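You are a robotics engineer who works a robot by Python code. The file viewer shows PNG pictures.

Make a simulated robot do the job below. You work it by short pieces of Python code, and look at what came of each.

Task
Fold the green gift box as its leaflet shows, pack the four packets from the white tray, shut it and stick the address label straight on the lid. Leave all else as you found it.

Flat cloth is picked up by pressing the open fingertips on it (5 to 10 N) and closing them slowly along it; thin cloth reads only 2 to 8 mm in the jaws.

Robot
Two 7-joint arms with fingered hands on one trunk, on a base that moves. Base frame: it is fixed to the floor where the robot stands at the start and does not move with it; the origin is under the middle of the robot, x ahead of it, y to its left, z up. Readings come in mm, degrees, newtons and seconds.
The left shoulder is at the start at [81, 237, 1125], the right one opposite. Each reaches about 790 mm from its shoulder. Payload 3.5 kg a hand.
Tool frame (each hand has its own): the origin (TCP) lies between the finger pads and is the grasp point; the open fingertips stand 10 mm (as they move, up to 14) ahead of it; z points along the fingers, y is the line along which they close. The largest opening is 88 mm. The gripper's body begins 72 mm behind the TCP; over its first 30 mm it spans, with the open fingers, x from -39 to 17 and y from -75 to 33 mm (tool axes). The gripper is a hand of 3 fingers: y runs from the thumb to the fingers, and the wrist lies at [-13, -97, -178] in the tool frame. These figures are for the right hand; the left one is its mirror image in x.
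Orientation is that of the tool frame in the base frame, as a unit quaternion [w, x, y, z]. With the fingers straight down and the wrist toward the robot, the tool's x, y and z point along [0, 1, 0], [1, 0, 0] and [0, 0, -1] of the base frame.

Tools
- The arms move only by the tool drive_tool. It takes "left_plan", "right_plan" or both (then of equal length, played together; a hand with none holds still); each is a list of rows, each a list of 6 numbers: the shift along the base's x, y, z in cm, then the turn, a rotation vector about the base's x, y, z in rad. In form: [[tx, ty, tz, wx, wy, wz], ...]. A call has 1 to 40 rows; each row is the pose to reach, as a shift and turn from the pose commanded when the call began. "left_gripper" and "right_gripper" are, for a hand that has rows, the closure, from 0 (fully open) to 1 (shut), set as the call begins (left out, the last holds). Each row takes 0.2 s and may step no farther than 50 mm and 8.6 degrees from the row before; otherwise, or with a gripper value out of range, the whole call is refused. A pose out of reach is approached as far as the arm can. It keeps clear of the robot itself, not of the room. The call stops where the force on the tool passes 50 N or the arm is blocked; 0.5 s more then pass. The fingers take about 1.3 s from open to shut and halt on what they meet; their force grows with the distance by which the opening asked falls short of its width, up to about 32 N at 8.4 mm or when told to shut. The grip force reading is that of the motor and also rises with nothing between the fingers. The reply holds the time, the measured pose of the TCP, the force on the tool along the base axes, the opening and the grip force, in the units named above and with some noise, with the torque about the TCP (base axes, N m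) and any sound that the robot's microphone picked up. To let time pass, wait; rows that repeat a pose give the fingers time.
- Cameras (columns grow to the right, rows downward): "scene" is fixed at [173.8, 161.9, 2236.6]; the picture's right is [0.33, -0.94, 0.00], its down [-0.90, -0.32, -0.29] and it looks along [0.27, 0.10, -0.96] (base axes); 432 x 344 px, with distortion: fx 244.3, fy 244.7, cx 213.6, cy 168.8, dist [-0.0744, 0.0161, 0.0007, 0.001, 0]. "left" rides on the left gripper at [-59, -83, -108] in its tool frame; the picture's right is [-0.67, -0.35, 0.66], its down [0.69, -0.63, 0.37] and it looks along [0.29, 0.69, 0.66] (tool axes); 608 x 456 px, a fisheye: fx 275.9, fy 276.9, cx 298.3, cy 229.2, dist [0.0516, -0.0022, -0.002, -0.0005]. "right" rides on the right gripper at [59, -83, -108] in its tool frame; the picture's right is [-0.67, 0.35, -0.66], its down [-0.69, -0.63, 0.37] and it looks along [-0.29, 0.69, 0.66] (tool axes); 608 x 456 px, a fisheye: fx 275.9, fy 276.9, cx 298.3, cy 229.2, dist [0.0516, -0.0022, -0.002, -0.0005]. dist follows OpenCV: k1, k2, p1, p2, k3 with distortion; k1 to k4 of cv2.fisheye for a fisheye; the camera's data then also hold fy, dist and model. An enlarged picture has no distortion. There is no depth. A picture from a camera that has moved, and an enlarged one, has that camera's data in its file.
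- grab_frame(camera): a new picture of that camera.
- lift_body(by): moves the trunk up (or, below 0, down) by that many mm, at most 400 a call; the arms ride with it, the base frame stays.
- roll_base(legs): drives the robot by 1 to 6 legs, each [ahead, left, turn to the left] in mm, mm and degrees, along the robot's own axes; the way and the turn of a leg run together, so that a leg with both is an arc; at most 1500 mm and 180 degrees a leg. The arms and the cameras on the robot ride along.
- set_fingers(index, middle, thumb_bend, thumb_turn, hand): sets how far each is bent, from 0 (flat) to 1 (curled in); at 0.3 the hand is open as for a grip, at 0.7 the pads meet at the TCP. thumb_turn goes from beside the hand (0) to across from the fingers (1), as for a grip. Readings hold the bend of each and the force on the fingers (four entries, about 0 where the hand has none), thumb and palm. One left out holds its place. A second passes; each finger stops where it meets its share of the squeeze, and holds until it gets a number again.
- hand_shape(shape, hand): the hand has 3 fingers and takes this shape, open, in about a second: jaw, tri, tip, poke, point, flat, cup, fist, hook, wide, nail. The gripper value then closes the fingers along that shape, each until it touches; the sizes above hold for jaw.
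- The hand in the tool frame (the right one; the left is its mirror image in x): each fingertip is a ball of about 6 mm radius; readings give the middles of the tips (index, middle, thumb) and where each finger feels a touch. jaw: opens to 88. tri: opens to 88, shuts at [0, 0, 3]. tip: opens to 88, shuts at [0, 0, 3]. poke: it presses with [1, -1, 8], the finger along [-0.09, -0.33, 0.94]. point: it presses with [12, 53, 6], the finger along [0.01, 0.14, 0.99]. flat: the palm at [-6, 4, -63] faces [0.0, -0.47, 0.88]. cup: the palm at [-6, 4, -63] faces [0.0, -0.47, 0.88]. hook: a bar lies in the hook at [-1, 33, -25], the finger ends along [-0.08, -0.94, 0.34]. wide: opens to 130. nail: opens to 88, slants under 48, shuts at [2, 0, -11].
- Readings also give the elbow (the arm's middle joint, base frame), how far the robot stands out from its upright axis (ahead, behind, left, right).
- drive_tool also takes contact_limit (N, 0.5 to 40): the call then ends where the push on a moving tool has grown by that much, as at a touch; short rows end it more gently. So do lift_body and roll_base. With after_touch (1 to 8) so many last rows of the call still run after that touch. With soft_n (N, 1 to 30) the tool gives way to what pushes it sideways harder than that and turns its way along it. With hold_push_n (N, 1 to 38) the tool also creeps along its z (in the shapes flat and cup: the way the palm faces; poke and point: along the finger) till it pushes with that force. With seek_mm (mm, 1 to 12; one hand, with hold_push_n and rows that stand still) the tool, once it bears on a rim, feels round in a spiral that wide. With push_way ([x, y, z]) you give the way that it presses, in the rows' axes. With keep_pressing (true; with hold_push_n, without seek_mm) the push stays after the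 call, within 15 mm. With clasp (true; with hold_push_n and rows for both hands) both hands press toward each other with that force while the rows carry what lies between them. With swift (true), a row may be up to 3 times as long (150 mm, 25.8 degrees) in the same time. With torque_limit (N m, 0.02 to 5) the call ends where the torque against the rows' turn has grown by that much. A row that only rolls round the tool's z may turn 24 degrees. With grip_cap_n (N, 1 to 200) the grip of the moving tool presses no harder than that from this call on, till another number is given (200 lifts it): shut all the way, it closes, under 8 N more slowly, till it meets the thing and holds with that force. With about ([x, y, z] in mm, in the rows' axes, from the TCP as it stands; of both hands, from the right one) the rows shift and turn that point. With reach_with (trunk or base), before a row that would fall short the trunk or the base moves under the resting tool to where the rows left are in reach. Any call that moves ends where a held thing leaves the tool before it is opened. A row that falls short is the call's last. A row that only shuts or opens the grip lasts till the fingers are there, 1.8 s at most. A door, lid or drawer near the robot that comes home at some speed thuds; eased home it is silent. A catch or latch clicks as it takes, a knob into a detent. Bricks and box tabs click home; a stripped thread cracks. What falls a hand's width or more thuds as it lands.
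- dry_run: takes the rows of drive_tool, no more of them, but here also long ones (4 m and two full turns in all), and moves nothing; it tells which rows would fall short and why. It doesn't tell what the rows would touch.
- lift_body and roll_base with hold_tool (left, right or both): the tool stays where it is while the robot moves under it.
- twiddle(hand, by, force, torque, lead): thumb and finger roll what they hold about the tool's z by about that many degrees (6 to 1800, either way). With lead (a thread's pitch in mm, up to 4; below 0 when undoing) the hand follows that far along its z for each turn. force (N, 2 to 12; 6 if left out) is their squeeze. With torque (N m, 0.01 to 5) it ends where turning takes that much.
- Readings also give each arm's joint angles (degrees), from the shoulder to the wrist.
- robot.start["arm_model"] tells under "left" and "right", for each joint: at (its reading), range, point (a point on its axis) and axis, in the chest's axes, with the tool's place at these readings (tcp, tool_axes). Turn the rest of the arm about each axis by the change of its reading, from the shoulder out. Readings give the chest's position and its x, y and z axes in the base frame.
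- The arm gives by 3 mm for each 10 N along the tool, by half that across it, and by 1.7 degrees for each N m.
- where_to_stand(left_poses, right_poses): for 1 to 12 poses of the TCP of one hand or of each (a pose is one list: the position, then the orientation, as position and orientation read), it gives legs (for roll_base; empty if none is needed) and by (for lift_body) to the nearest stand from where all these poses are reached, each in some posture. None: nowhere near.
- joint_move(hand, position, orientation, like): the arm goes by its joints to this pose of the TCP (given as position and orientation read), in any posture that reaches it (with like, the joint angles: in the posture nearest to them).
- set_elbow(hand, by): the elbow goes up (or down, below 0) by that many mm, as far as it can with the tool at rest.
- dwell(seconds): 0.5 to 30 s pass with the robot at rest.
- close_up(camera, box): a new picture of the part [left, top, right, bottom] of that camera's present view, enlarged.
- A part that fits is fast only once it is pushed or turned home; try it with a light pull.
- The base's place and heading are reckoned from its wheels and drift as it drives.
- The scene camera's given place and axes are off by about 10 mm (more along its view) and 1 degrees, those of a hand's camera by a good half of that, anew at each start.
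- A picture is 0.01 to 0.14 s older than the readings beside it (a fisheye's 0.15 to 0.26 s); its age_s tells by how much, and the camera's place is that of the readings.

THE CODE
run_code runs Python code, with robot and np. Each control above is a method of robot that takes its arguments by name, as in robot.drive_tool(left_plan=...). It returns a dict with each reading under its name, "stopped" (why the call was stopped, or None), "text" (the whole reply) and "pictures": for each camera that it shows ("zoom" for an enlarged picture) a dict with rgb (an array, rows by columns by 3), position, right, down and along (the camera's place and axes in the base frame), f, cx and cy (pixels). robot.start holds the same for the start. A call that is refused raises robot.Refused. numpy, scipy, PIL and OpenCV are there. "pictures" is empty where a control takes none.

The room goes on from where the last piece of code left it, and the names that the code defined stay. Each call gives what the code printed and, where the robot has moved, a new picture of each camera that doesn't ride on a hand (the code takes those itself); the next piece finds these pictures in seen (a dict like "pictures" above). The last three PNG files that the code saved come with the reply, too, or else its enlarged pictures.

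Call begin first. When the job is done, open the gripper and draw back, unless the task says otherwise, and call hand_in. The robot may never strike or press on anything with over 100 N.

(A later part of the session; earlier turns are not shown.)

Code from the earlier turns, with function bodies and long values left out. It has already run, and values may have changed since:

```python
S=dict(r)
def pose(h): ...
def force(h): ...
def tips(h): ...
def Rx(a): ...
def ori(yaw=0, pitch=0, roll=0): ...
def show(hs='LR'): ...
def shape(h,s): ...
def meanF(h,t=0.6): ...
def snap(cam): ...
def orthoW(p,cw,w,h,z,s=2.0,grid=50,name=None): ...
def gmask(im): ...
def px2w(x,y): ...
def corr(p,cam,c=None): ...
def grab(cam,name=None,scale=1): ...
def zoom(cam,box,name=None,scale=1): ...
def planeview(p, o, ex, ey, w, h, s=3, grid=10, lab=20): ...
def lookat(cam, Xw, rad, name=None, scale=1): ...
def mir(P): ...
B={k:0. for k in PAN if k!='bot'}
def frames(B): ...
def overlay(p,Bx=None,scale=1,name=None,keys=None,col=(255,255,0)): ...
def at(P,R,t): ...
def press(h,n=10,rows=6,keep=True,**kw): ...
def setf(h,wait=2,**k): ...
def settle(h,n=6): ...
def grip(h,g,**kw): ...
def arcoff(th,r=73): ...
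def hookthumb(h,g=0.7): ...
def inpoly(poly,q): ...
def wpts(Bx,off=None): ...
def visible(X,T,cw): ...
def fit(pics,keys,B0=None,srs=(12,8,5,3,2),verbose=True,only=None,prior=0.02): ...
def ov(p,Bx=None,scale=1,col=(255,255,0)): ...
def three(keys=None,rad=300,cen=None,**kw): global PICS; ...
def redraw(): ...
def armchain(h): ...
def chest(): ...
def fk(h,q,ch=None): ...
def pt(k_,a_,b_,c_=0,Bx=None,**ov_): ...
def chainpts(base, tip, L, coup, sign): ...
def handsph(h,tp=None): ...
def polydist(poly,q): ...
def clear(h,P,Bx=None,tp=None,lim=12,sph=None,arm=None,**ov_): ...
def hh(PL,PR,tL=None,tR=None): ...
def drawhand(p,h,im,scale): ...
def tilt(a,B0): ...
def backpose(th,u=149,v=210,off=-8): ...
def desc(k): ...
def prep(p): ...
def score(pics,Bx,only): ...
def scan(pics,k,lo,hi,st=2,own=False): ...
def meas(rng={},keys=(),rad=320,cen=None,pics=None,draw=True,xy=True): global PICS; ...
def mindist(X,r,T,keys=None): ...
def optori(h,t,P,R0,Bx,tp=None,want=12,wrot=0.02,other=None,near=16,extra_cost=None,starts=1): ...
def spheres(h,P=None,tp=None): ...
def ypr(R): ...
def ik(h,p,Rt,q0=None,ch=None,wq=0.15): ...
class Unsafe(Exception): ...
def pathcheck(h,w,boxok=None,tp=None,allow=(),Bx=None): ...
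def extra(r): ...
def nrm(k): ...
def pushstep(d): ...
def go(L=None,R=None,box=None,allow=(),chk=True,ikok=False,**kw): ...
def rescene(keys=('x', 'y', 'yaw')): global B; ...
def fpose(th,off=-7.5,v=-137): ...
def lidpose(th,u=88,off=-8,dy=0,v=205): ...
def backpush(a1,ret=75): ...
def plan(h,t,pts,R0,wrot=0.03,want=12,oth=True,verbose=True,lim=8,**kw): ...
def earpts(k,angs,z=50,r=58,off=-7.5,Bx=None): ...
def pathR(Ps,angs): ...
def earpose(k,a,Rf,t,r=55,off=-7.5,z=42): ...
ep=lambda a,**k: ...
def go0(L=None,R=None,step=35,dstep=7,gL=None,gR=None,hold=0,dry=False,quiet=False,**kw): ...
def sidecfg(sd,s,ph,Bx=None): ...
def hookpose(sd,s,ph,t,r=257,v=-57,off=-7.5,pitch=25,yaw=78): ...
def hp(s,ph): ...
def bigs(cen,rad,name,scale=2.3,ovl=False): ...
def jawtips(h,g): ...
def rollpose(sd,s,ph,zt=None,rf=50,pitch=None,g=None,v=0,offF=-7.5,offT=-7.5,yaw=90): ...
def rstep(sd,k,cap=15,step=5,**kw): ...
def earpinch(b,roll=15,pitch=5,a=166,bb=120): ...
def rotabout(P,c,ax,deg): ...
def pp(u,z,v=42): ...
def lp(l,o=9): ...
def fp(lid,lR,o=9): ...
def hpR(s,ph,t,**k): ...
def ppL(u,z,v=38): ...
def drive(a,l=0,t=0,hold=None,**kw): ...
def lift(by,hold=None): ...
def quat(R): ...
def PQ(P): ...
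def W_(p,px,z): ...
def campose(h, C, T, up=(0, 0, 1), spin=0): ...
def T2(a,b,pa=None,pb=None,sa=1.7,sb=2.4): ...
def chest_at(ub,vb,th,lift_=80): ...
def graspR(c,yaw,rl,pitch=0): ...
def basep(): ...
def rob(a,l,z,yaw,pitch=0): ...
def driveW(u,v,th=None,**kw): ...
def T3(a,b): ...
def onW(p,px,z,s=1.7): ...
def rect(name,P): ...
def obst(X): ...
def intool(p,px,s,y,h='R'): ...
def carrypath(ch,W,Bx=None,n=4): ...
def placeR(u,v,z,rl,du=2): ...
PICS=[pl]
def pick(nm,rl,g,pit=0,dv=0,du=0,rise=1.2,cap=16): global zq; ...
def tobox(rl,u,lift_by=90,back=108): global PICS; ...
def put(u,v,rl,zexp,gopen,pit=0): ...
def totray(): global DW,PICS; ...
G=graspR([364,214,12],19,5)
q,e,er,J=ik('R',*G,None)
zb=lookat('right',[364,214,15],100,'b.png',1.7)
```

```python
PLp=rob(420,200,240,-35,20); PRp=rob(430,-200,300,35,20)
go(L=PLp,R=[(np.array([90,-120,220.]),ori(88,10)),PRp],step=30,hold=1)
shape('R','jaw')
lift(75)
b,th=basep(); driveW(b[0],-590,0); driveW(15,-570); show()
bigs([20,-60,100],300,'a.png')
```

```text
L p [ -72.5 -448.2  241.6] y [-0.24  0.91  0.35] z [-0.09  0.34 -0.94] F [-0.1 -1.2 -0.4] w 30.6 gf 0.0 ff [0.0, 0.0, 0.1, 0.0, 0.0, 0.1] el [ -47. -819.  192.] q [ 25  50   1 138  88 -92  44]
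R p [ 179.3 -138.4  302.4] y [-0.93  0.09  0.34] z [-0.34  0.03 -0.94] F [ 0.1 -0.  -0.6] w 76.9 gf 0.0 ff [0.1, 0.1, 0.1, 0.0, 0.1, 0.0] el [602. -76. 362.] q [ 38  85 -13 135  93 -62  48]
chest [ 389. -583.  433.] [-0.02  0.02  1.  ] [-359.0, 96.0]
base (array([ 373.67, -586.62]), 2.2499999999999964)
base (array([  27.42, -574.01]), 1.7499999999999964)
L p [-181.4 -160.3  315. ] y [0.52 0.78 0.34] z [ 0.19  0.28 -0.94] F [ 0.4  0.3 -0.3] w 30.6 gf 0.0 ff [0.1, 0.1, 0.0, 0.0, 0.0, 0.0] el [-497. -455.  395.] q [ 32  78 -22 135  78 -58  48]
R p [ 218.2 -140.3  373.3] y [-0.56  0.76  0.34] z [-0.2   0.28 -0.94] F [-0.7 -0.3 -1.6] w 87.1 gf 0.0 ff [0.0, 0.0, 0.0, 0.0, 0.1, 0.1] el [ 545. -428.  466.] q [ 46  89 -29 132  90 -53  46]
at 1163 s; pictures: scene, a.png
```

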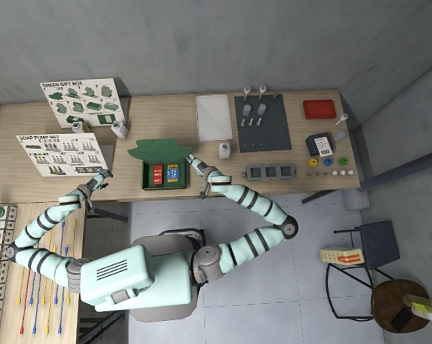

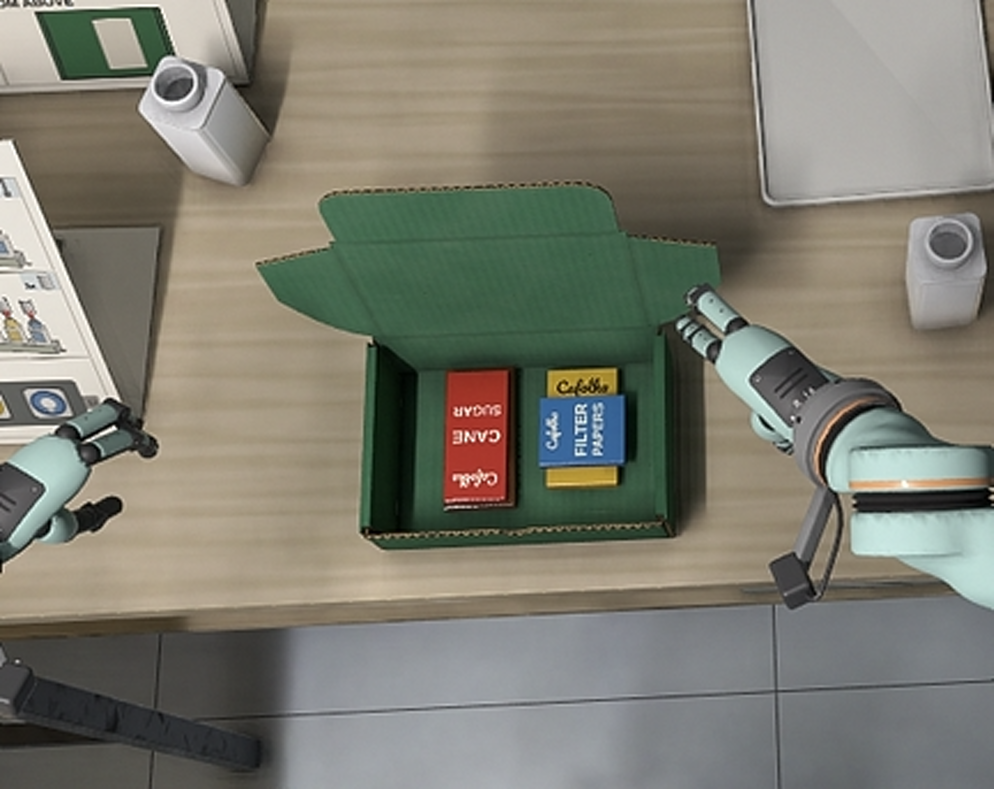

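```python
go(L=(np.array([-130,-170,200.]),ori(-55,25)),R=(np.array([170,-170,200.]),ori(55,25)),step=30,hold=2)
PICS=[lookat('scene',[20,-40,70],320),grab('left'),grab('right')]
Pall=PICS
meas({'yaw':(-4,3,0.5),'x':(5,35,1),'y':(-92,-62,1)},['b','lid','f'],pics=PICS[1:],draw=False)
PICS=Pall; rescene(('b','lid','f'))
DW=np.array([B['x']-20.4,B['y']+78.1,0]); print(DW)
meas({},['b','lid','f','lL','lR','tuck'])
```

```text
L p [-129.1 -169.8  197.7] y [0.74 0.52 0.42] z [ 0.35  0.24 -0.91] F [ 0.2 -0.1  0. ] w 30.6 gf 0.0 ff [0.0, 0.0, 0.1, 0.0, 0.0, 0.0] el [-476. -454.  320.] q [ 24  66 -36 124  82 -36   1]
R p [ 170.7 -168.7  203. ] y [-0.74  0.52  0.42] z [-0.35  0.24 -0.91] F [ 0.1 -0.6  1.4] w 87.1 gf 0.1 ff [0.1, 0.0, 0.0, 0.1, 0.0, 0.0] el [ 538. -431.  356.] q [ 27  73 -41 128  71 -28  12]
 scan yaw -4.0 96.7 med 87.0
 scan x 25.0 148.1 med 103.6
 scan y -71.0 158.1 med 142.1
{'x': 25.3, 'y': -74.4, 'yaw': -1.5, 'b': 85.1, 'lid': -3.0, 'f': 88.9} n 901 med 0.85
{'x': 25.3, 'y': -74.2, 'yaw': -1.5, 'b': 85.4, 'lid': -3.3, 'f': 85.1} n 929 med 0.79
{'x': 21.1, 'y': -75.7, 'yaw': -0.5} n 566 med 1.02
scene shift [4.23 1.48 0.  ] -1.0092236547710574
[4.92 3.92 0.  ]
{'x': 25.0, 'y': -75.1, 'yaw': -1.3, 'b': 84.1, 'lid': -1.5, 'f': 86.2, 'lL': -1.3, 'lR': -2.5, 'tuck': -1.6} n 1512 med 0.96
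at 1165 s; pictures: scene, a.png, b.png, c.png
```

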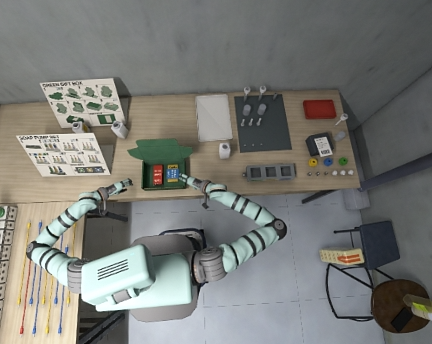

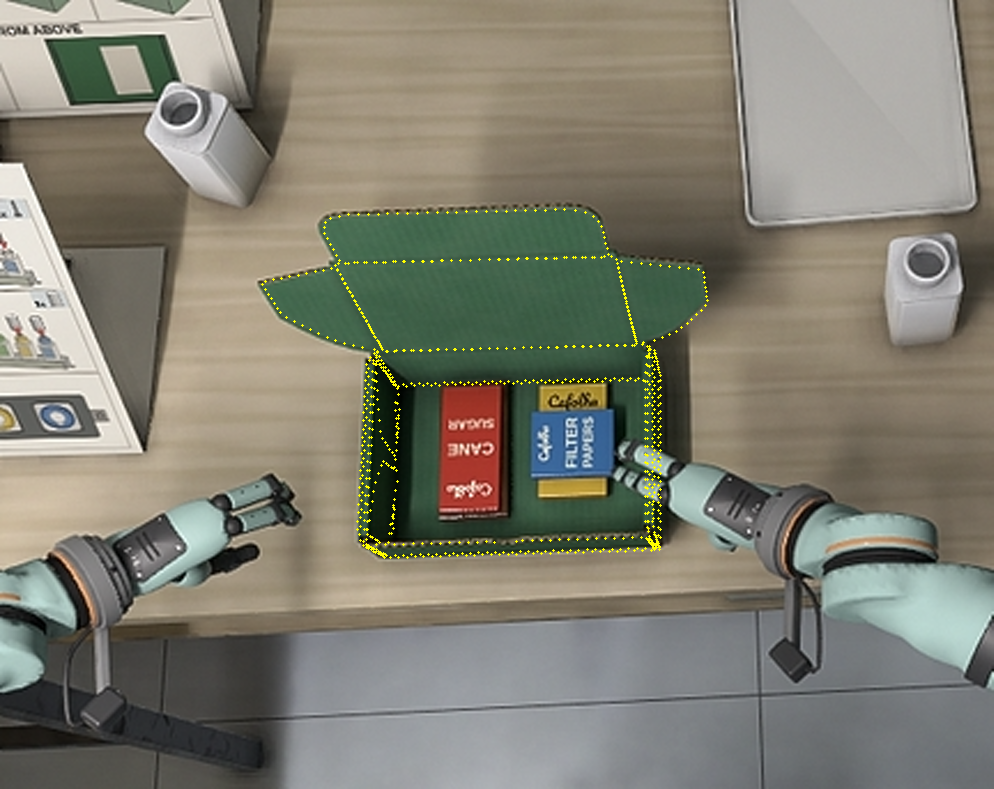

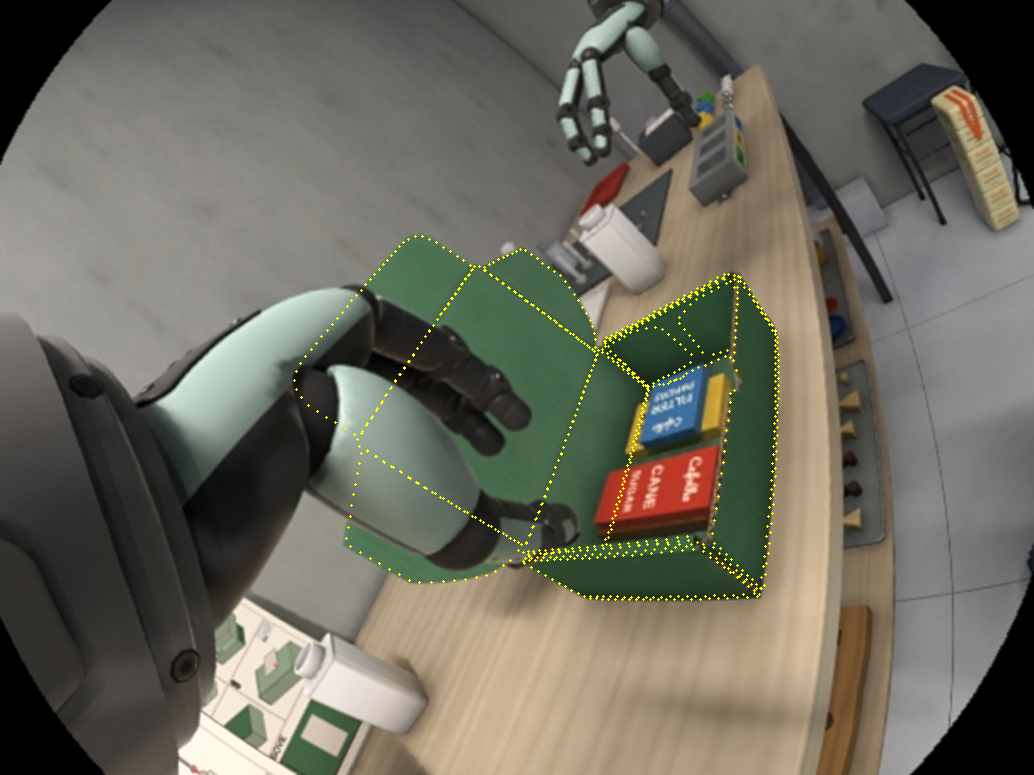

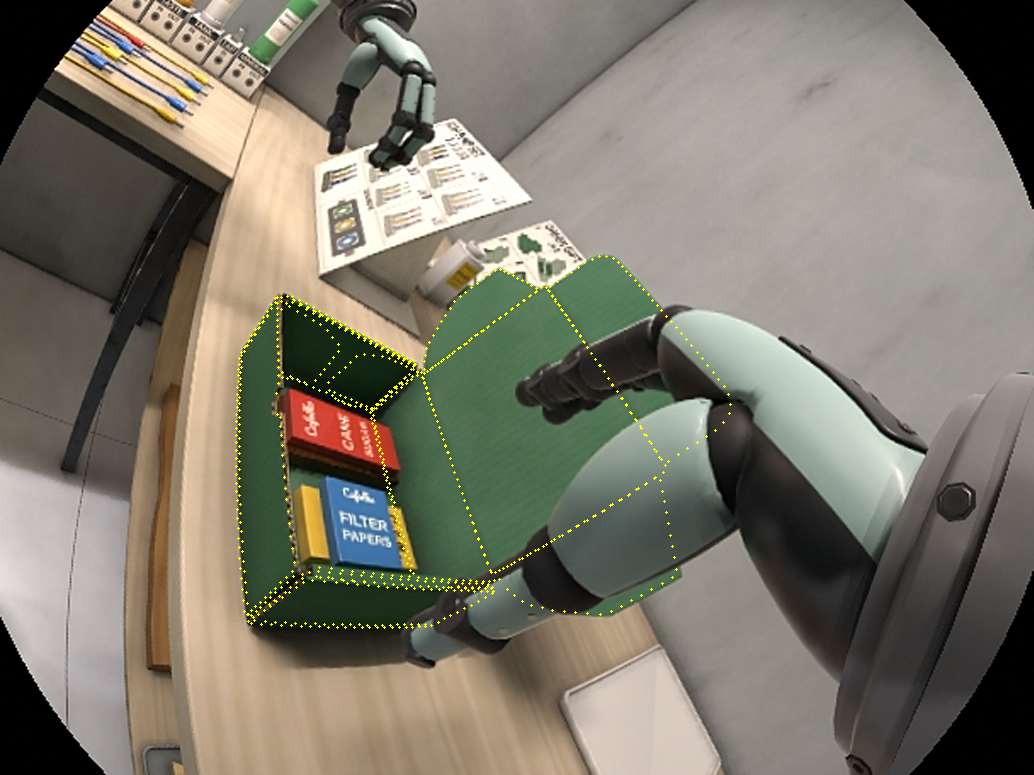

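```python
shape('L','point'); settle('L'); tpP=np.array(S['left_fingertips']); tP=tpP[0]
grip('R',1.0,grip_cap_n=10); tpS=np.array(S['right_fingertips']); tI=tpS[0]
Bt={**B,'b':88,'lid':2}
for yaw,pit,rl in ((-30,60,0),(-30,68,0),(-45,62,0),(-45,70,0),(-20,66,0)):
  for sb in (262,255):
    P=at(pt('lid',-5,sb,8.5,Bx=Bt),ori(yaw,pit,rl),tP); q,e,er,J=ik('L',*P,None)
    print(yaw,pit,sb,round(e),round(np.linalg.norm(J[5]-J[1])),q.round(),J[3].round(),clear('L',P,{**Bt,'tuck':105},arm=J,lim=18))
```

```text
L tips [[-11.5, 52.6, 0.4], [7.9, -6.0, -48.9], [-14.6, 25.8, -22.9]] [0.29, 1.0, 0.98, 0.87] 80.3
R tips [[4.5, 3.3, 3.2], [-8.8, 1.7, 3.7], [-0.5, -5.0, 2.9]] [0.69, 0.71, 0.7, 1.0] 0.1
-30 60 262 0 475 [ 20.  12. -31.  84.  51.   6. -34.] [-260. -438.  159.] {'lid:ixT': 1, 'tuck:ix': 1, 'tuck:mid': 1, 'tuck:palm': 1, 'lid:ix': 10, 'tuck:ixT': 17}
-30 60 255 0 479 [ 21.  13. -33.  83.  51.   8. -34.] [-264. -435.  161.] {'lid:ixT': 1, 'tuck:ix': 8, 'tuck:mid': 8, 'tuck:palm': 8, 'lid:ix': 10}
-30 68 262 0 500 [ 26.  17. -42.  75.  45.  28. -30.] [-277. -410.  176.] {'lid:ixT': 1, 'f:cam': 7, 'sL:wrist': 8, 'f:wrist': 9, 'tL:wrist': 9, 'iL:wrist': 9, 'tuck:ix': 10, 'lid:ix': 11, 'tuck:mid': 11, 'eFL:wrist': 12, 'tuck:palm': 12, 'sL:fore': 12, 'f:fore': 13, 'tL:flange': 14, 'iL:flange': 14, 'eFL:fore': 15, 'tL:fore': 15, 'iL:fore': 16, 'sL:flange': 17}
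-30 68 255 0 504 [ 27.  17. -43.  74.  44.  30. -30.] [-276. -408.  177.] {'lid:ixT': 1, 'sL:wrist': 1, 'f:cam': 2, 'f:wrist': 2, 'tL:wrist': 2, 'iL:wrist': 2, 'eFL:wrist': 5, 'sL:fore': 7, 'f:fore': 8, 'tL:flange': 8, 'iL:flange': 8, 'eFL:fore': 9, 'sL:flange': 10, 'tL:fore': 10, 'lid:ix': 11, 'eFL:flange': 12, 'iL:fore': 12, 'f:flange': 15, 'tuck:ix': 17, 'tuck:mid': 17}
-45 62 262 0 503 [ 39.  31. -59.  74.  42.  29.  -6.] [-329. -357.  235.] {'lid:ixT': 1, 'tuck:palm': 4, 'tuck:ix': 6, 'lid:ix': 8, 'tuck:mid': 8, 'lid:mid': 15, 'tuck:ixT': 18}
-45 62 255 0 508 [ 40.  30. -60.  72.  41.  30.  -5.] [-326. -357.  233.] {'lid:ixT': 1, 'lid:ix': 8, 'tuck:palm': 11, 'tuck:ix': 12, 'f:cam': 14, 'tuck:mid': 14, 'lid:mid': 15}
-45 70 262 0 528 [ 40.  26. -60.  64.  33.  44.  -6.] [-305. -353.  226.] {'f:cam': -2, 'lid:ixT': 1, 'lid:ix': 9, 'lid:mid': 13, 'tuck:ix': 13, 'sL:flange': 13, 'tL:flange': 13, 'sL:wrist': 14, 'tL:wrist': 14, 'iL:flange': 14, 'tuck:palm': 15, 'tuck:mid': 17, 'iL:wrist': 18}
-45 70 255 0 532 [ 40.  25. -61.  62.  32.  46.  -5.] [-301. -352.  225.] {'f:cam': -8, 'lid:ixT': 1, 'sL:flange': 6, 'tL:flange': 6, 'iL:flange': 8, 'lid:ix': 9, 'sL:wrist': 9, 'tL:wrist': 9, 'eFL:flange': 13, 'lid:mid': 13, 'iL:wrist': 13, 'eFL:wrist': 17, 'tL:cam': 17, 'iL:cam': 17}
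-20 66 262 0 486 [ 31.  21. -56.  80. -75. -46. 135.] [-288. -389.  192.] {'lid:ixT': 1, 'tuck:ix': 7, 'tuck:mid': 8, 'lid:ix': 12, 'tuck:palm': 12, 'f:cam': 15, 'tuck:ixT': 18}
-20 66 255 0 489 [ 38.  24. -67.  79. -66. -56. 141.] [-297. -364.  214.] {'lid:ixT': 1, 'f:cam': 10, 'lid:ix': 12, 'f:flange': 14, 'tuck:ix': 14, 'tuck:mid': 14, 'f:wrist': 15}
at 1178 s; pictures: scene
```

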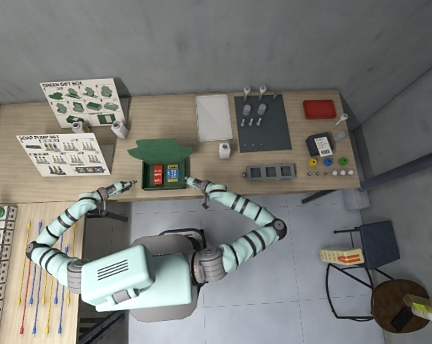

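```python
Bt={**B,'b':89,'lid':5}
RsL=ori(-45,62); PS=at(pt('lid',0,257,7.5,Bx=Bt),RsL,tP)
go(L=[(PS[0]+[-45,-55,25],RsL),PS],step=22,hold=1,box=['lid'])
def tk(th,Bx,off=-7.5,c=352): return (pt('tuck',6,c,off,Bx=Bx,tuck=th),{**Bx,'tuck':th})
pts=[tk(0,B,-22)]+[tk(0,B),tk(3,Bt)]+[tk(th,Bt) for th in(15,30,45,60,75,90,103)]
PT=plan('R',tI,pts,Rx(-8)@ori(75,8),lim=10,wrot=0.06)
```

```text
L p [  3.2 -22.4 133.9] y [0.33 0.33 0.88] z [ 0.63  0.62 -0.47] F [1.1 0.3 0.4] w 80.3 gf 0.1 ff [0.1, 0.0, 0.0, 0.0, 0.0, 0.1] el [-332. -353.  243.] q [ 41  32 -65  76  51  33 -15]
0 [66.  8. -5.] 8 [ 74.  26. -44.  54. 103. -71. -15.] 0 {'tuck:th': 7}
1 [68. -0. -3.] 59 [ 79.  24. -47.  51. 106. -81. -10.] 0 {'tuck:th': -2, 'tuck:thT': -2, 'tuck:ixT': -1, 'tuck:ix': 0}
2 [70. -3. -1.] 2 [ 77.  30. -50.  66. 109. -85.   2.] 0 {'tuck:ixT': -1, 'tuck:ix': 3, 'tuck:th': 3, 'tuck:thT': 3}
3 [70. -3. -1.] 0 [ 76.  31. -51.  71. 109. -85.   4.] 0 {'tuck:ixT': -1, 'tuck:thT': 4, 'tuck:ix': 5, 'tuck:th': 7}
4 [70. -3. -1.] 0 [ 74.  33. -51.  75. 108. -84.   7.] 0 {'tuck:ixT': -1, 'tuck:thT': 4, 'tuck:ix': 7}
5 [70. -3. -1.] 0 [ 73.  34. -52.  79. 106. -83.   9.] 0 {'tuck:ixT': -1, 'tuck:thT': 3, 'tuck:midT': 8, 'tuck:ix': 9}
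6 [70. -3. -1.] 0 [ 71.  35. -52.  82. 105. -82.  10.] 0 {'tuck:ixT': -1, 'tuck:thT': 3, 'tuck:midT': 6}
7 [70. -3. -1.] 0 [ 70.  35. -52.  84. 103. -81.  11.] 0 {'tuck:ixT': 0, 'tuck:thT': 2, 'tuck:midT': 3}
8 [70. -4. -5.] 2 [ 68.  35. -54.  87.  97. -79.  12.] 0 {'tuck:ixT': 0, 'tuck:midT': 0, 'tuck:thT': 1, 'tuck:mid': 9}
9 [ 69.  -4. -13.] 8 [ 67.  35. -55.  93.  85. -78.  17.] 0 {'tuck:ixT': 0, 'tuck:midT': 0, 'tuck:thT': 1, 'tuck:mid': 8, 'tuck:ix': 9}
at 1181 s; pictures: scene
```

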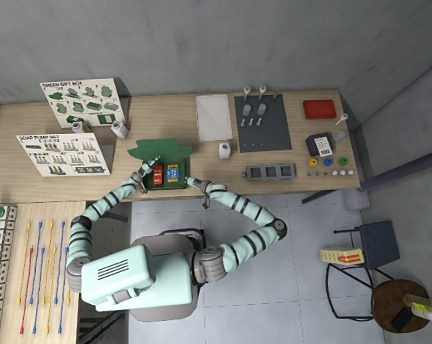

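```python
P0=PT[0]
go(R=[(np.array([130,-90,330.]),ori(62,12)),(P0[0]+[0,-10,45],P0[1]),(P0[0]+[0,0,40],P0[1]),P0],step=22,hold=1,quiet=True)
for P,(_,Bx) in zip(PT[1:6],pts[1:6]):
    go(R=P,step=5,dstep=3,hold=2,box=['tuck','lid'],quiet=True); B.update(b=Bx['b'],lid=Bx['lid'],tuck=Bx['tuck']); print(Bx['tuck'],force('R').round(1),force('L').round(1),S['left_finger forces'][0])
meas({'tuck':(20,60)},['b','lid'],rad=260,cen=[25,-20,150])
```

```text
0 [ 0.   0.3 -0.5] [-0.1 -0.1 -0.5] 0.1
3 [-0.4  1.3  0. ] [0.6 0.3 0.4] 0.1
15 [0.7 2.5 0.4] [ 0.5 -2.3  0.1] 3.2
30 [0.9 3.  1.7] [ 0.1 -3.8 -1.5] 4.2
45 [0.5 2.9 3.1] [-0.5 -4.  -1.8] 4.4
 scan tuck 50.0 9.5 med 6.4
{'x': 26.1, 'y': -71.6, 'yaw': 0.3, 'tuck': 43.6, 'b': 89.4, 'lid': 7.0} n 615 med 0.73
at 1196 s; pictures: scene, a.png, b.png, c.png
```

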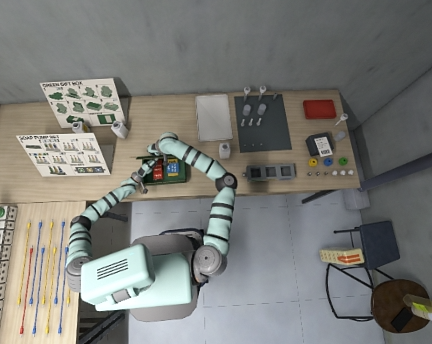

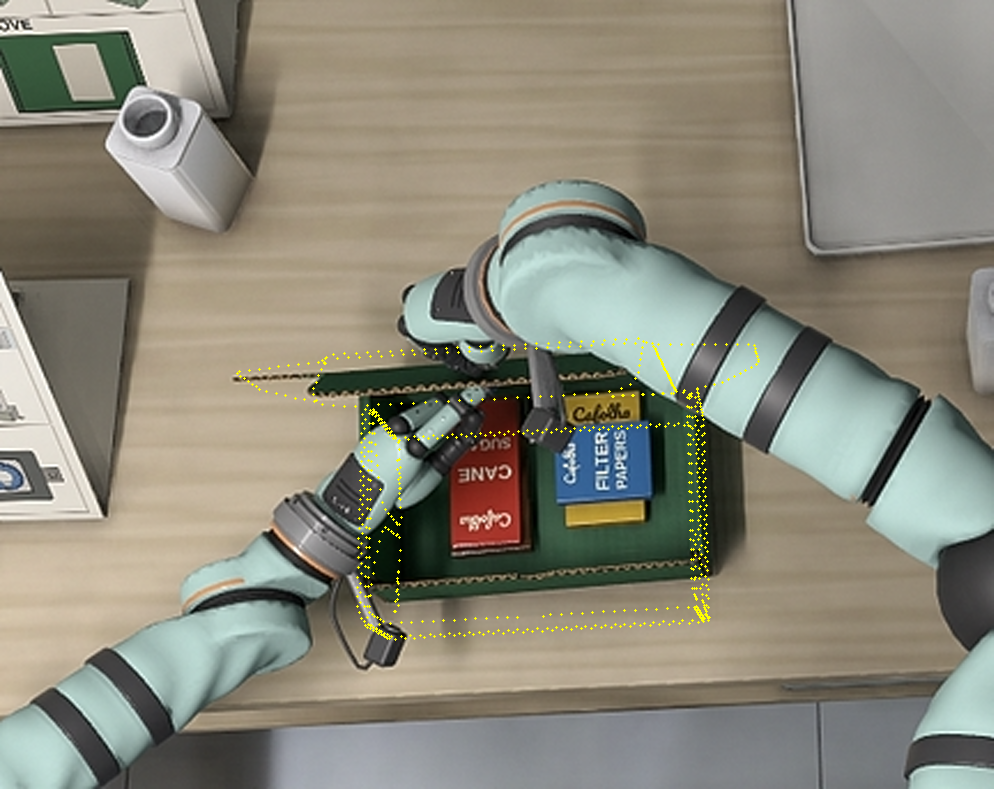

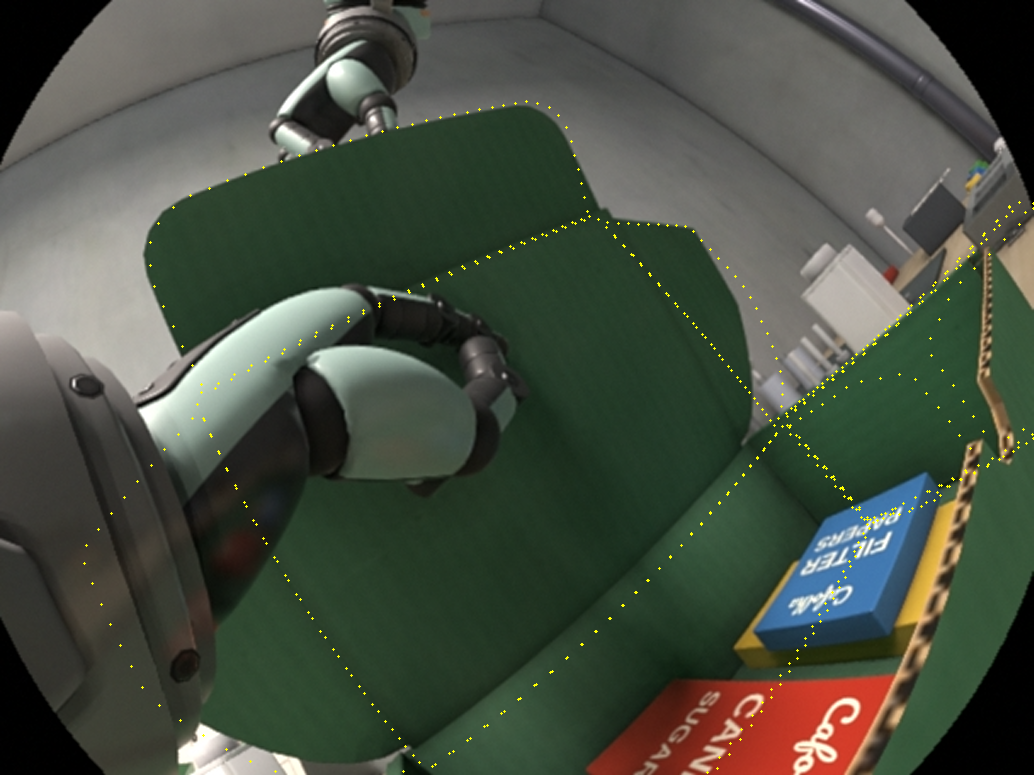

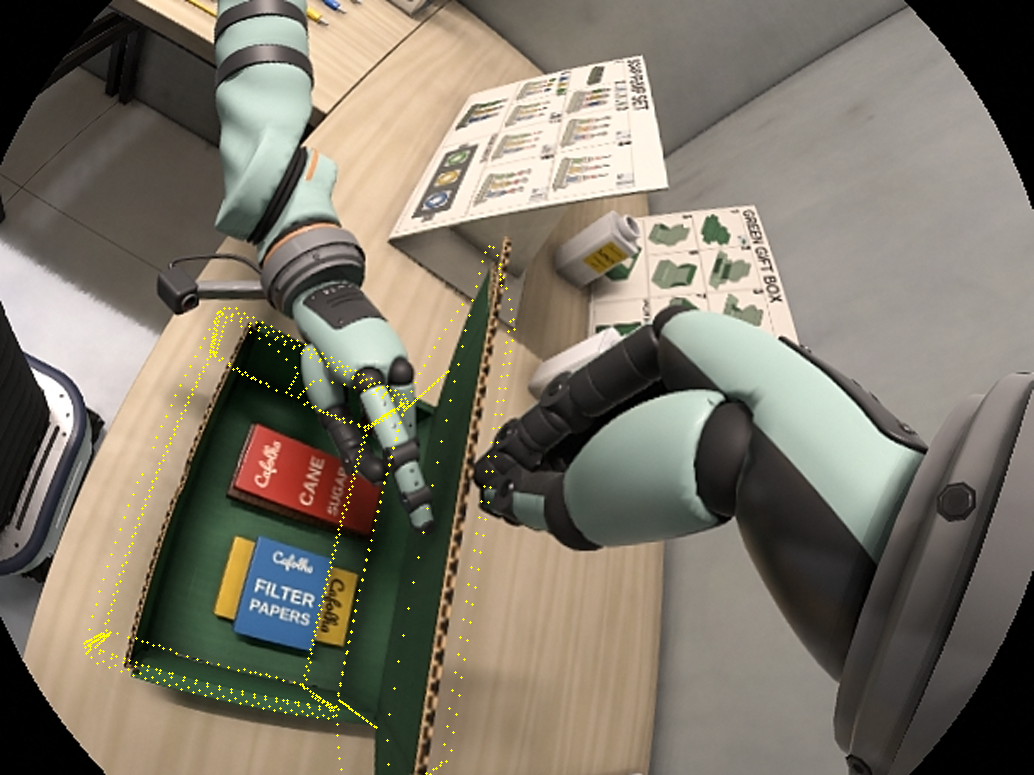

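```python
B.update(y=-48,x=27,yaw=0.5,b=91,lid=18,tuck=32)
meas({'y':(-58,-38,1),'lid':(8,28),'tuck':(20,50)},['b','f'],pics=PICS,draw=False)
meas({'lid':(8,28),'tuck':(20,50)},['b','f','rx','lL','lR'],pics=PICS)
```

```text
scan y -40.0 176.8 med 145.6
 scan lid 20.0 37.2 med 16.9
 scan tuck 20.0 15.8 med 8.8
{'x': 26.2, 'y': -41.9, 'yaw': 1.3, 'lid': 19.4, 'tuck': 19.6, 'b': 91.0, 'f': 87.8} n 1049 med 0.81
 scan lid 20.0 55.6 med 24.2
 scan tuck 20.0 16.4 med 12.5
{'x': 26.0, 'y': -41.4, 'yaw': 1.2, 'lid': 18.2, 'tuck': 19.9, 'b': 89.5, 'f': 91.3, 'rx': 2.9, 'lL': -1.0, 'lR': -1.7} n 1193 med 0.57
at 1196 s; pictures: a.png, b.png, c.png
```

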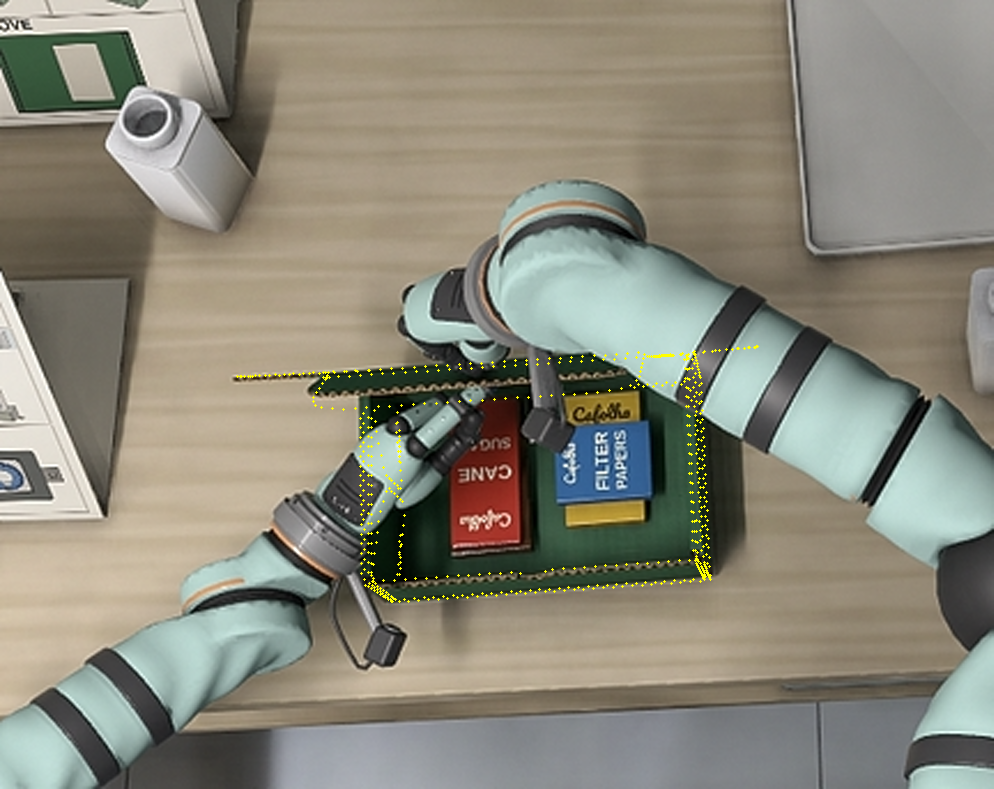

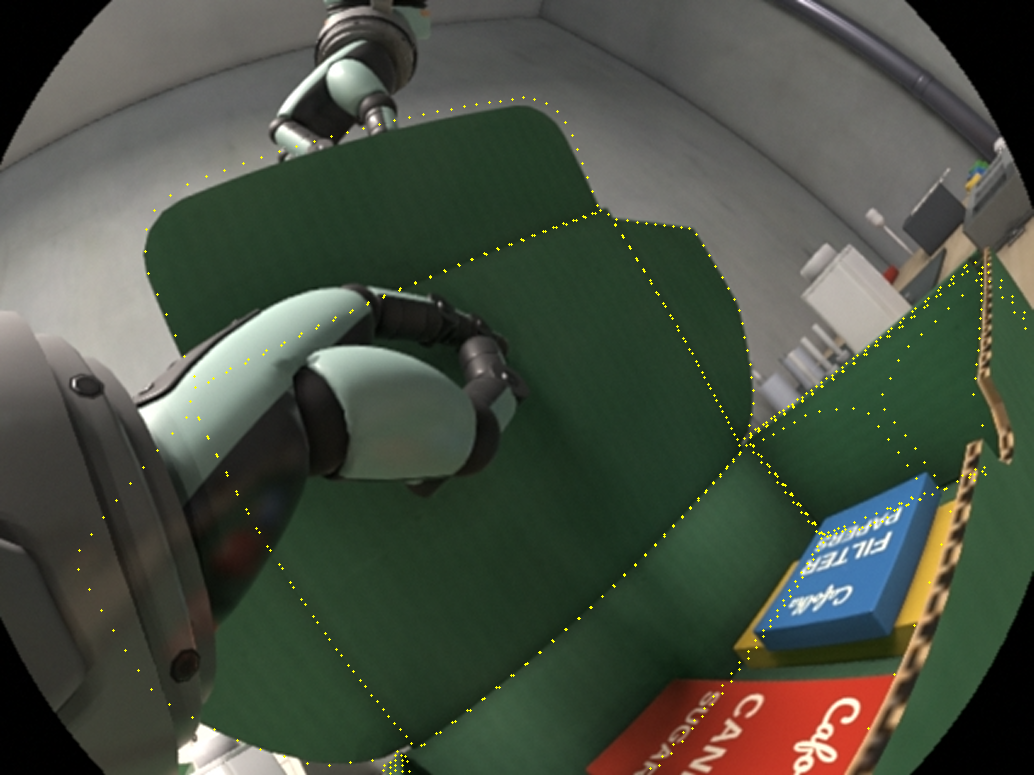

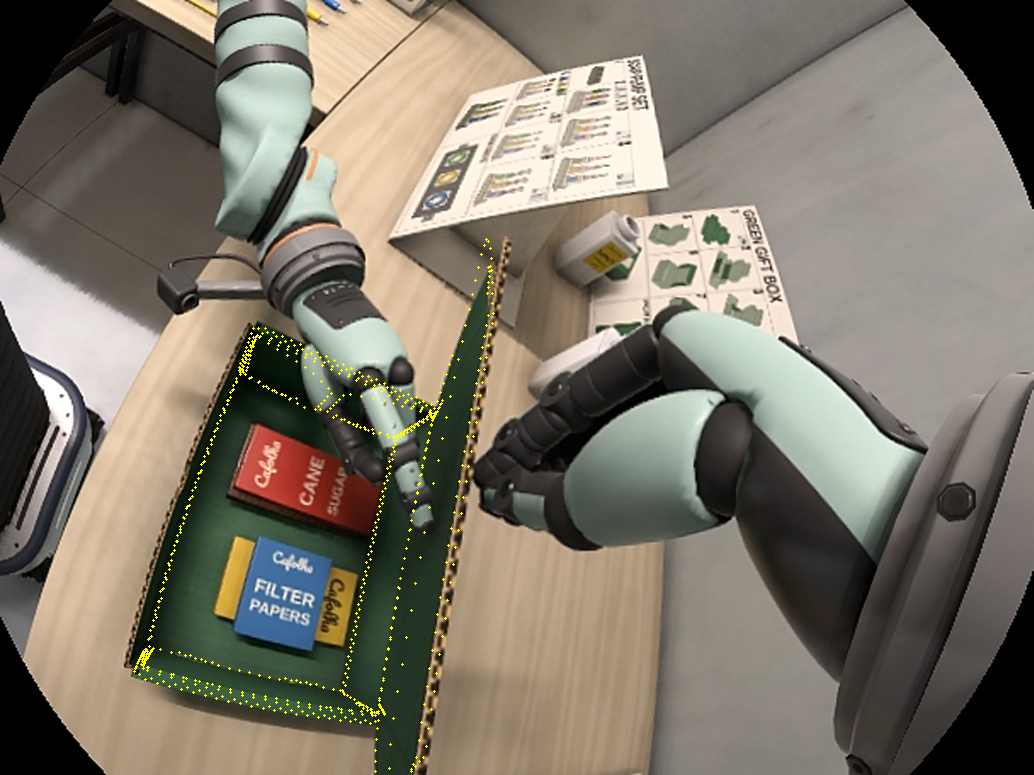

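```python
B.update(rx=0,y=-42,b=91,lid=19.4,f=87.5,tuck=17,lL=-1,lR=-2)
T=frames(B)['lid']; ti=tips('R')[0]; loc=T[0].T@(ti-T[1]); print('tip in lid frame',loc, np.hypot(loc[1]-299.5,loc[2]), np.degrees(np.arctan2(loc[2],loc[1]-299.5)))
T=frames(B)['lid']; print('support',T[0].T@(tips('L')[0]-T[1]))
Bt=dict(B); R0=pose('R')[1]
pts=[tk(th,Bt) for th in(27,38,49,60,71)]
PT=plan('R',tI,pts,R0,lim=10,wrot=0.06)
print(clear('L',pose('L'),{**Bt,'tuck':72},lim=20))
for P,(_,Bx) in zip(PT,pts):
    go(R=P,step=4,dstep=3,hold=2,box=['tuck','lid'],quiet=True); B.update(tuck=Bx['tuck']); print(Bx['tuck'],force('R').round(1),force('L').round(1),S['left_finger forces'][0])
meas({'y':(-48,-22,1),'lid':(12,35),'tuck':(40,80)},['b'],rad=260,cen=[25,-20,150])
```

```text
tip in lid frame [  2.78 354.81   1.61] 55.332668087474154 1.6682187435525566
support [  1.08 263.79   8.65]
0 [70. -3. -1.] 0 [ 76.  38. -60.  83. 108. -75.   9.] 0 {'tuck:ixT': 1, 'tuck:thT': 5, 'tuck:midT': 9, 'tuck:ix': 10}
1 [70. -3. -1.] 0 [ 75.  39. -60.  85. 107. -74.  10.] 0 {'tuck:ixT': 0, 'tuck:thT': 4, 'tuck:midT': 7}
2 [70. -3. -1.] 0 [ 74.  39. -60.  87. 105. -73.  10.] 0 {'tuck:ixT': 0, 'tuck:thT': 4, 'tuck:midT': 5}
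3 [70. -3. -1.] 0 [ 73.  39. -61.  88. 104. -73.  11.] 0 {'tuck:ixT': 0, 'tuck:midT': 3, 'tuck:thT': 3}
4 [70. -3. -4.] 1 [ 71.  40. -61.  91.  99. -71.  12.] 0 {'tuck:ixT': 0, 'tuck:midT': 1, 'tuck:thT': 3}
{'lid:ixT': 1, 'lid:ix': 5, 'tuck:ix': 14, 'tuck:mid': 17, 'tuck:palm': 18, 'lid:mid': 19}
27 [-0.9  2.5  3.7] [ 0.  -3.4 -3.3] 4.9
38 [-0.2  2.7  3.9] [-0.5 -3.7 -4. ] 4.2
49 [1.4 1.8 4.2] [-1.1 -2.2 -4. ] 4.9
  > heard: click, click
60 [0.1 1.5 5. ] [ 0.1 -1.3 -4.2] 4.5
71 [-0.5  0.5  6.1] [ 1.5 -1.5 -5.3] 5.1
 scan y -31.0 43.1 med 31.1
 scan lid 24.0 25.8 med 22.6
 scan tuck 64.0 16.6 med 11.9
{'x': 27.7, 'y': -34.7, 'yaw': 3.6, 'lid': 23.6, 'tuck': 63.4, 'b': 90.8} n 350 med 0.59
at 1202 s; pictures: scene, a.png, b.png, c.png
```

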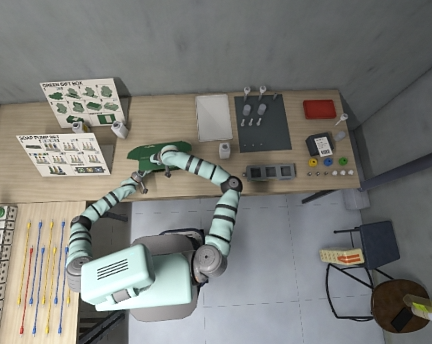

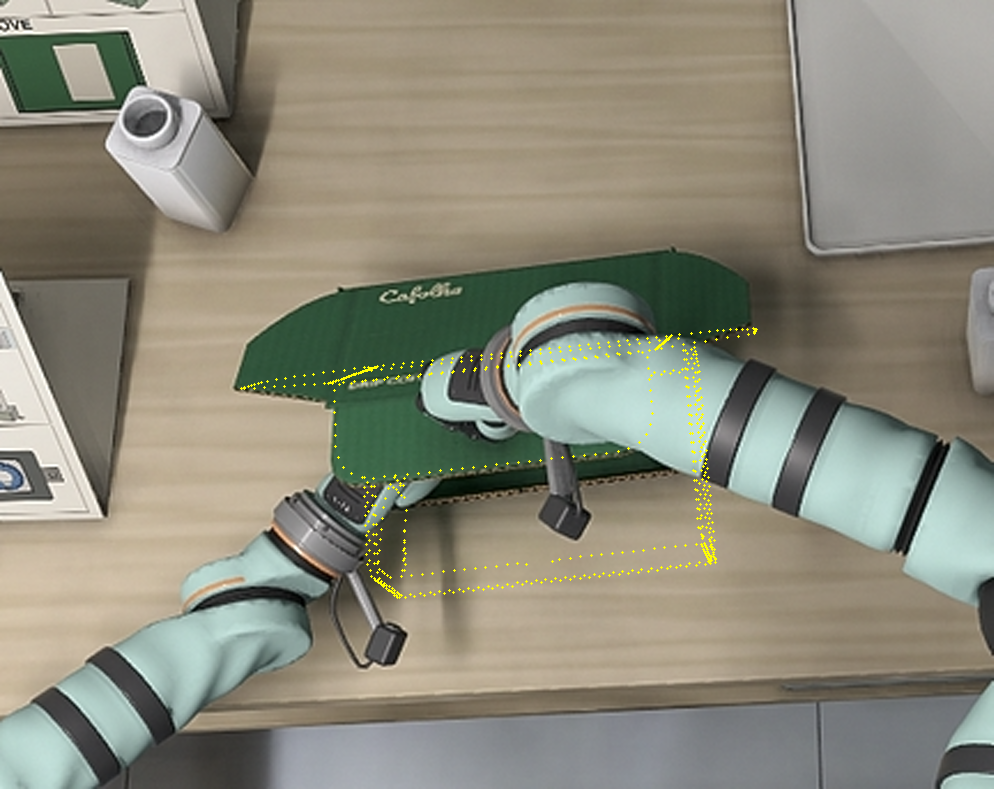

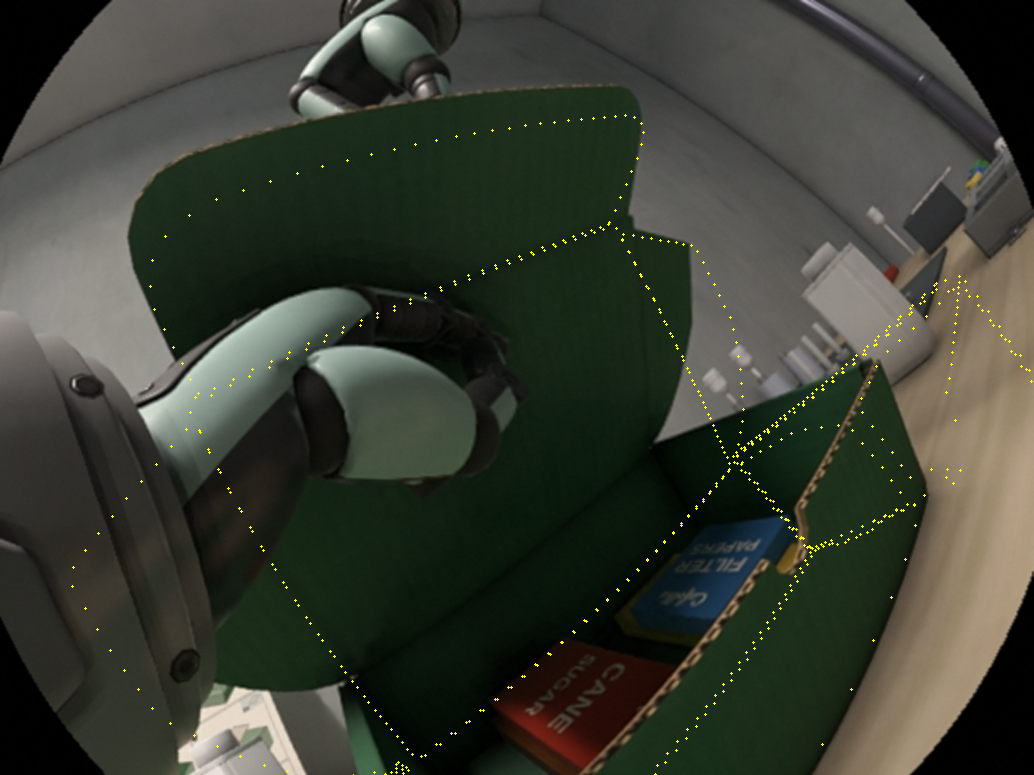

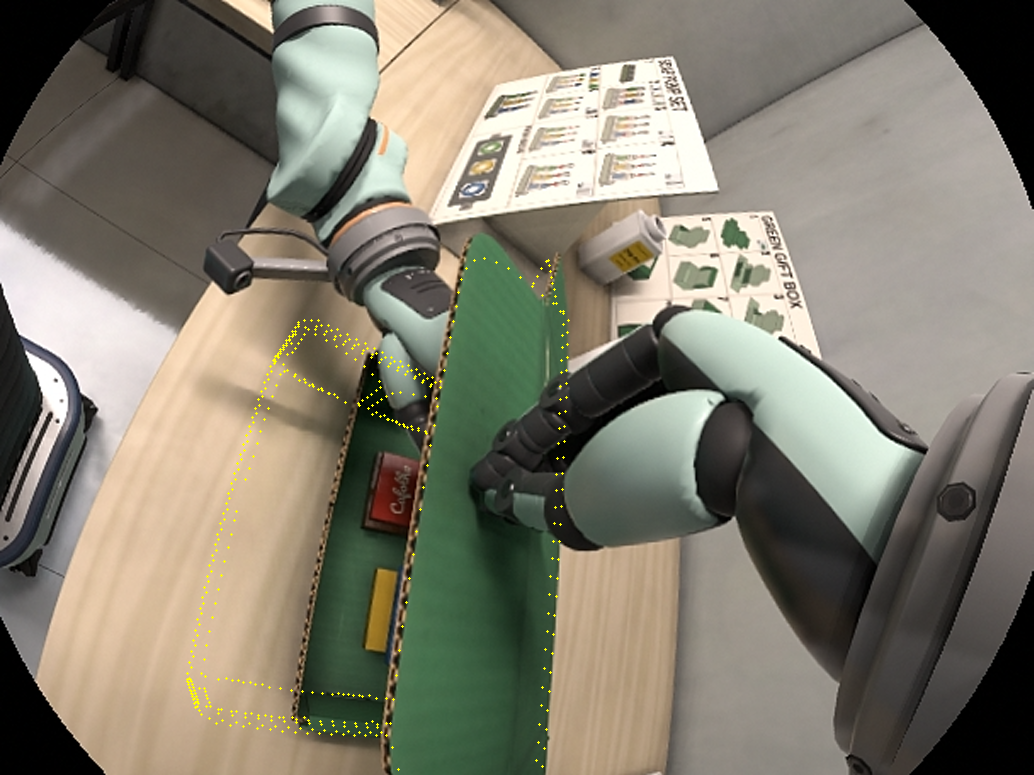

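```python
best=[]
for y in (15,25,35):
  for rx in (0,6,12):
    B0={**B,'y':y,'x':24,'yaw':4,'rx':rx,'z':76.5*np.sin(np.radians(rx)),'b':91,'lid':45-rx,'tuck':35,'f':87}
    import io,contextlib
    with contextlib.redirect_stdout(io.StringIO()) as s_: Bf=fit(PICS,['x','y','yaw','rx','z','lid','tuck','b'],B0=B0,srs=(9,6,4,3,2),prior=0.05)
    print(y,rx,s_.getvalue().strip()); best.append((int(s_.getvalue().split(' n ')[1].split()[0]),Bf))
B.update(max(best,key=lambda a:a[0])[1]); redraw()
```

```text
15 0 {'x': 21.7, 'y': 25.7, 'yaw': 4.0, 'rx': 3.4, 'z': 1.4, 'lid': 32.8, 'tuck': 52.7, 'b': 97.5} n 420 med 0.56
15 6 {'x': 21.8, 'y': 23.3, 'yaw': 3.8, 'rx': 7.0, 'z': 9.5, 'lid': 30.9, 'tuck': 36.1, 'b': 96.0} n 411 med 0.67
15 12 {'x': 22.0, 'y': 30.5, 'yaw': 3.6, 'rx': 12.3, 'z': 17.4, 'lid': 24.6, 'tuck': 26.5, 'b': 99.8} n 568 med 0.55
25 0 {'x': 22.3, 'y': 25.1, 'yaw': 3.8, 'rx': 3.0, 'z': 0.8, 'lid': 50.8, 'tuck': 34.4, 'b': 84.3} n 518 med 0.59
25 6 {'x': 22.5, 'y': 29.7, 'yaw': 3.9, 'rx': 6.8, 'z': 6.5, 'lid': 45.0, 'tuck': 32.7, 'b': 87.1} n 516 med 0.51
25 12 {'x': 21.3, 'y': 38.0, 'yaw': 3.8, 'rx': 16.5, 'z': 22.5, 'lid': 13.3, 'tuck': 39.9, 'b': 103.7} n 762 med 0.64
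35 0 {'x': 21.9, 'y': 40.3, 'yaw': 3.8, 'rx': 1.9, 'z': 4.6, 'lid': 38.6, 'tuck': 33.8, 'b': 97.7} n 642 med 0.68
35 6 {'x': 23.2, 'y': 42.4, 'yaw': 3.8, 'rx': 10.5, 'z': 8.4, 'lid': 29.4, 'tuck': 31.5, 'b': 94.5} n 634 med 0.87
35 12 {'x': 22.8, 'y': 39.0, 'yaw': 4.1, 'rx': 16.4, 'z': 21.7, 'lid': 29.8, 'tuck': 37.4, 'b': 92.4} n 955 med 0.6
at 1202 s; pictures: a.png, b.png, c.png
```

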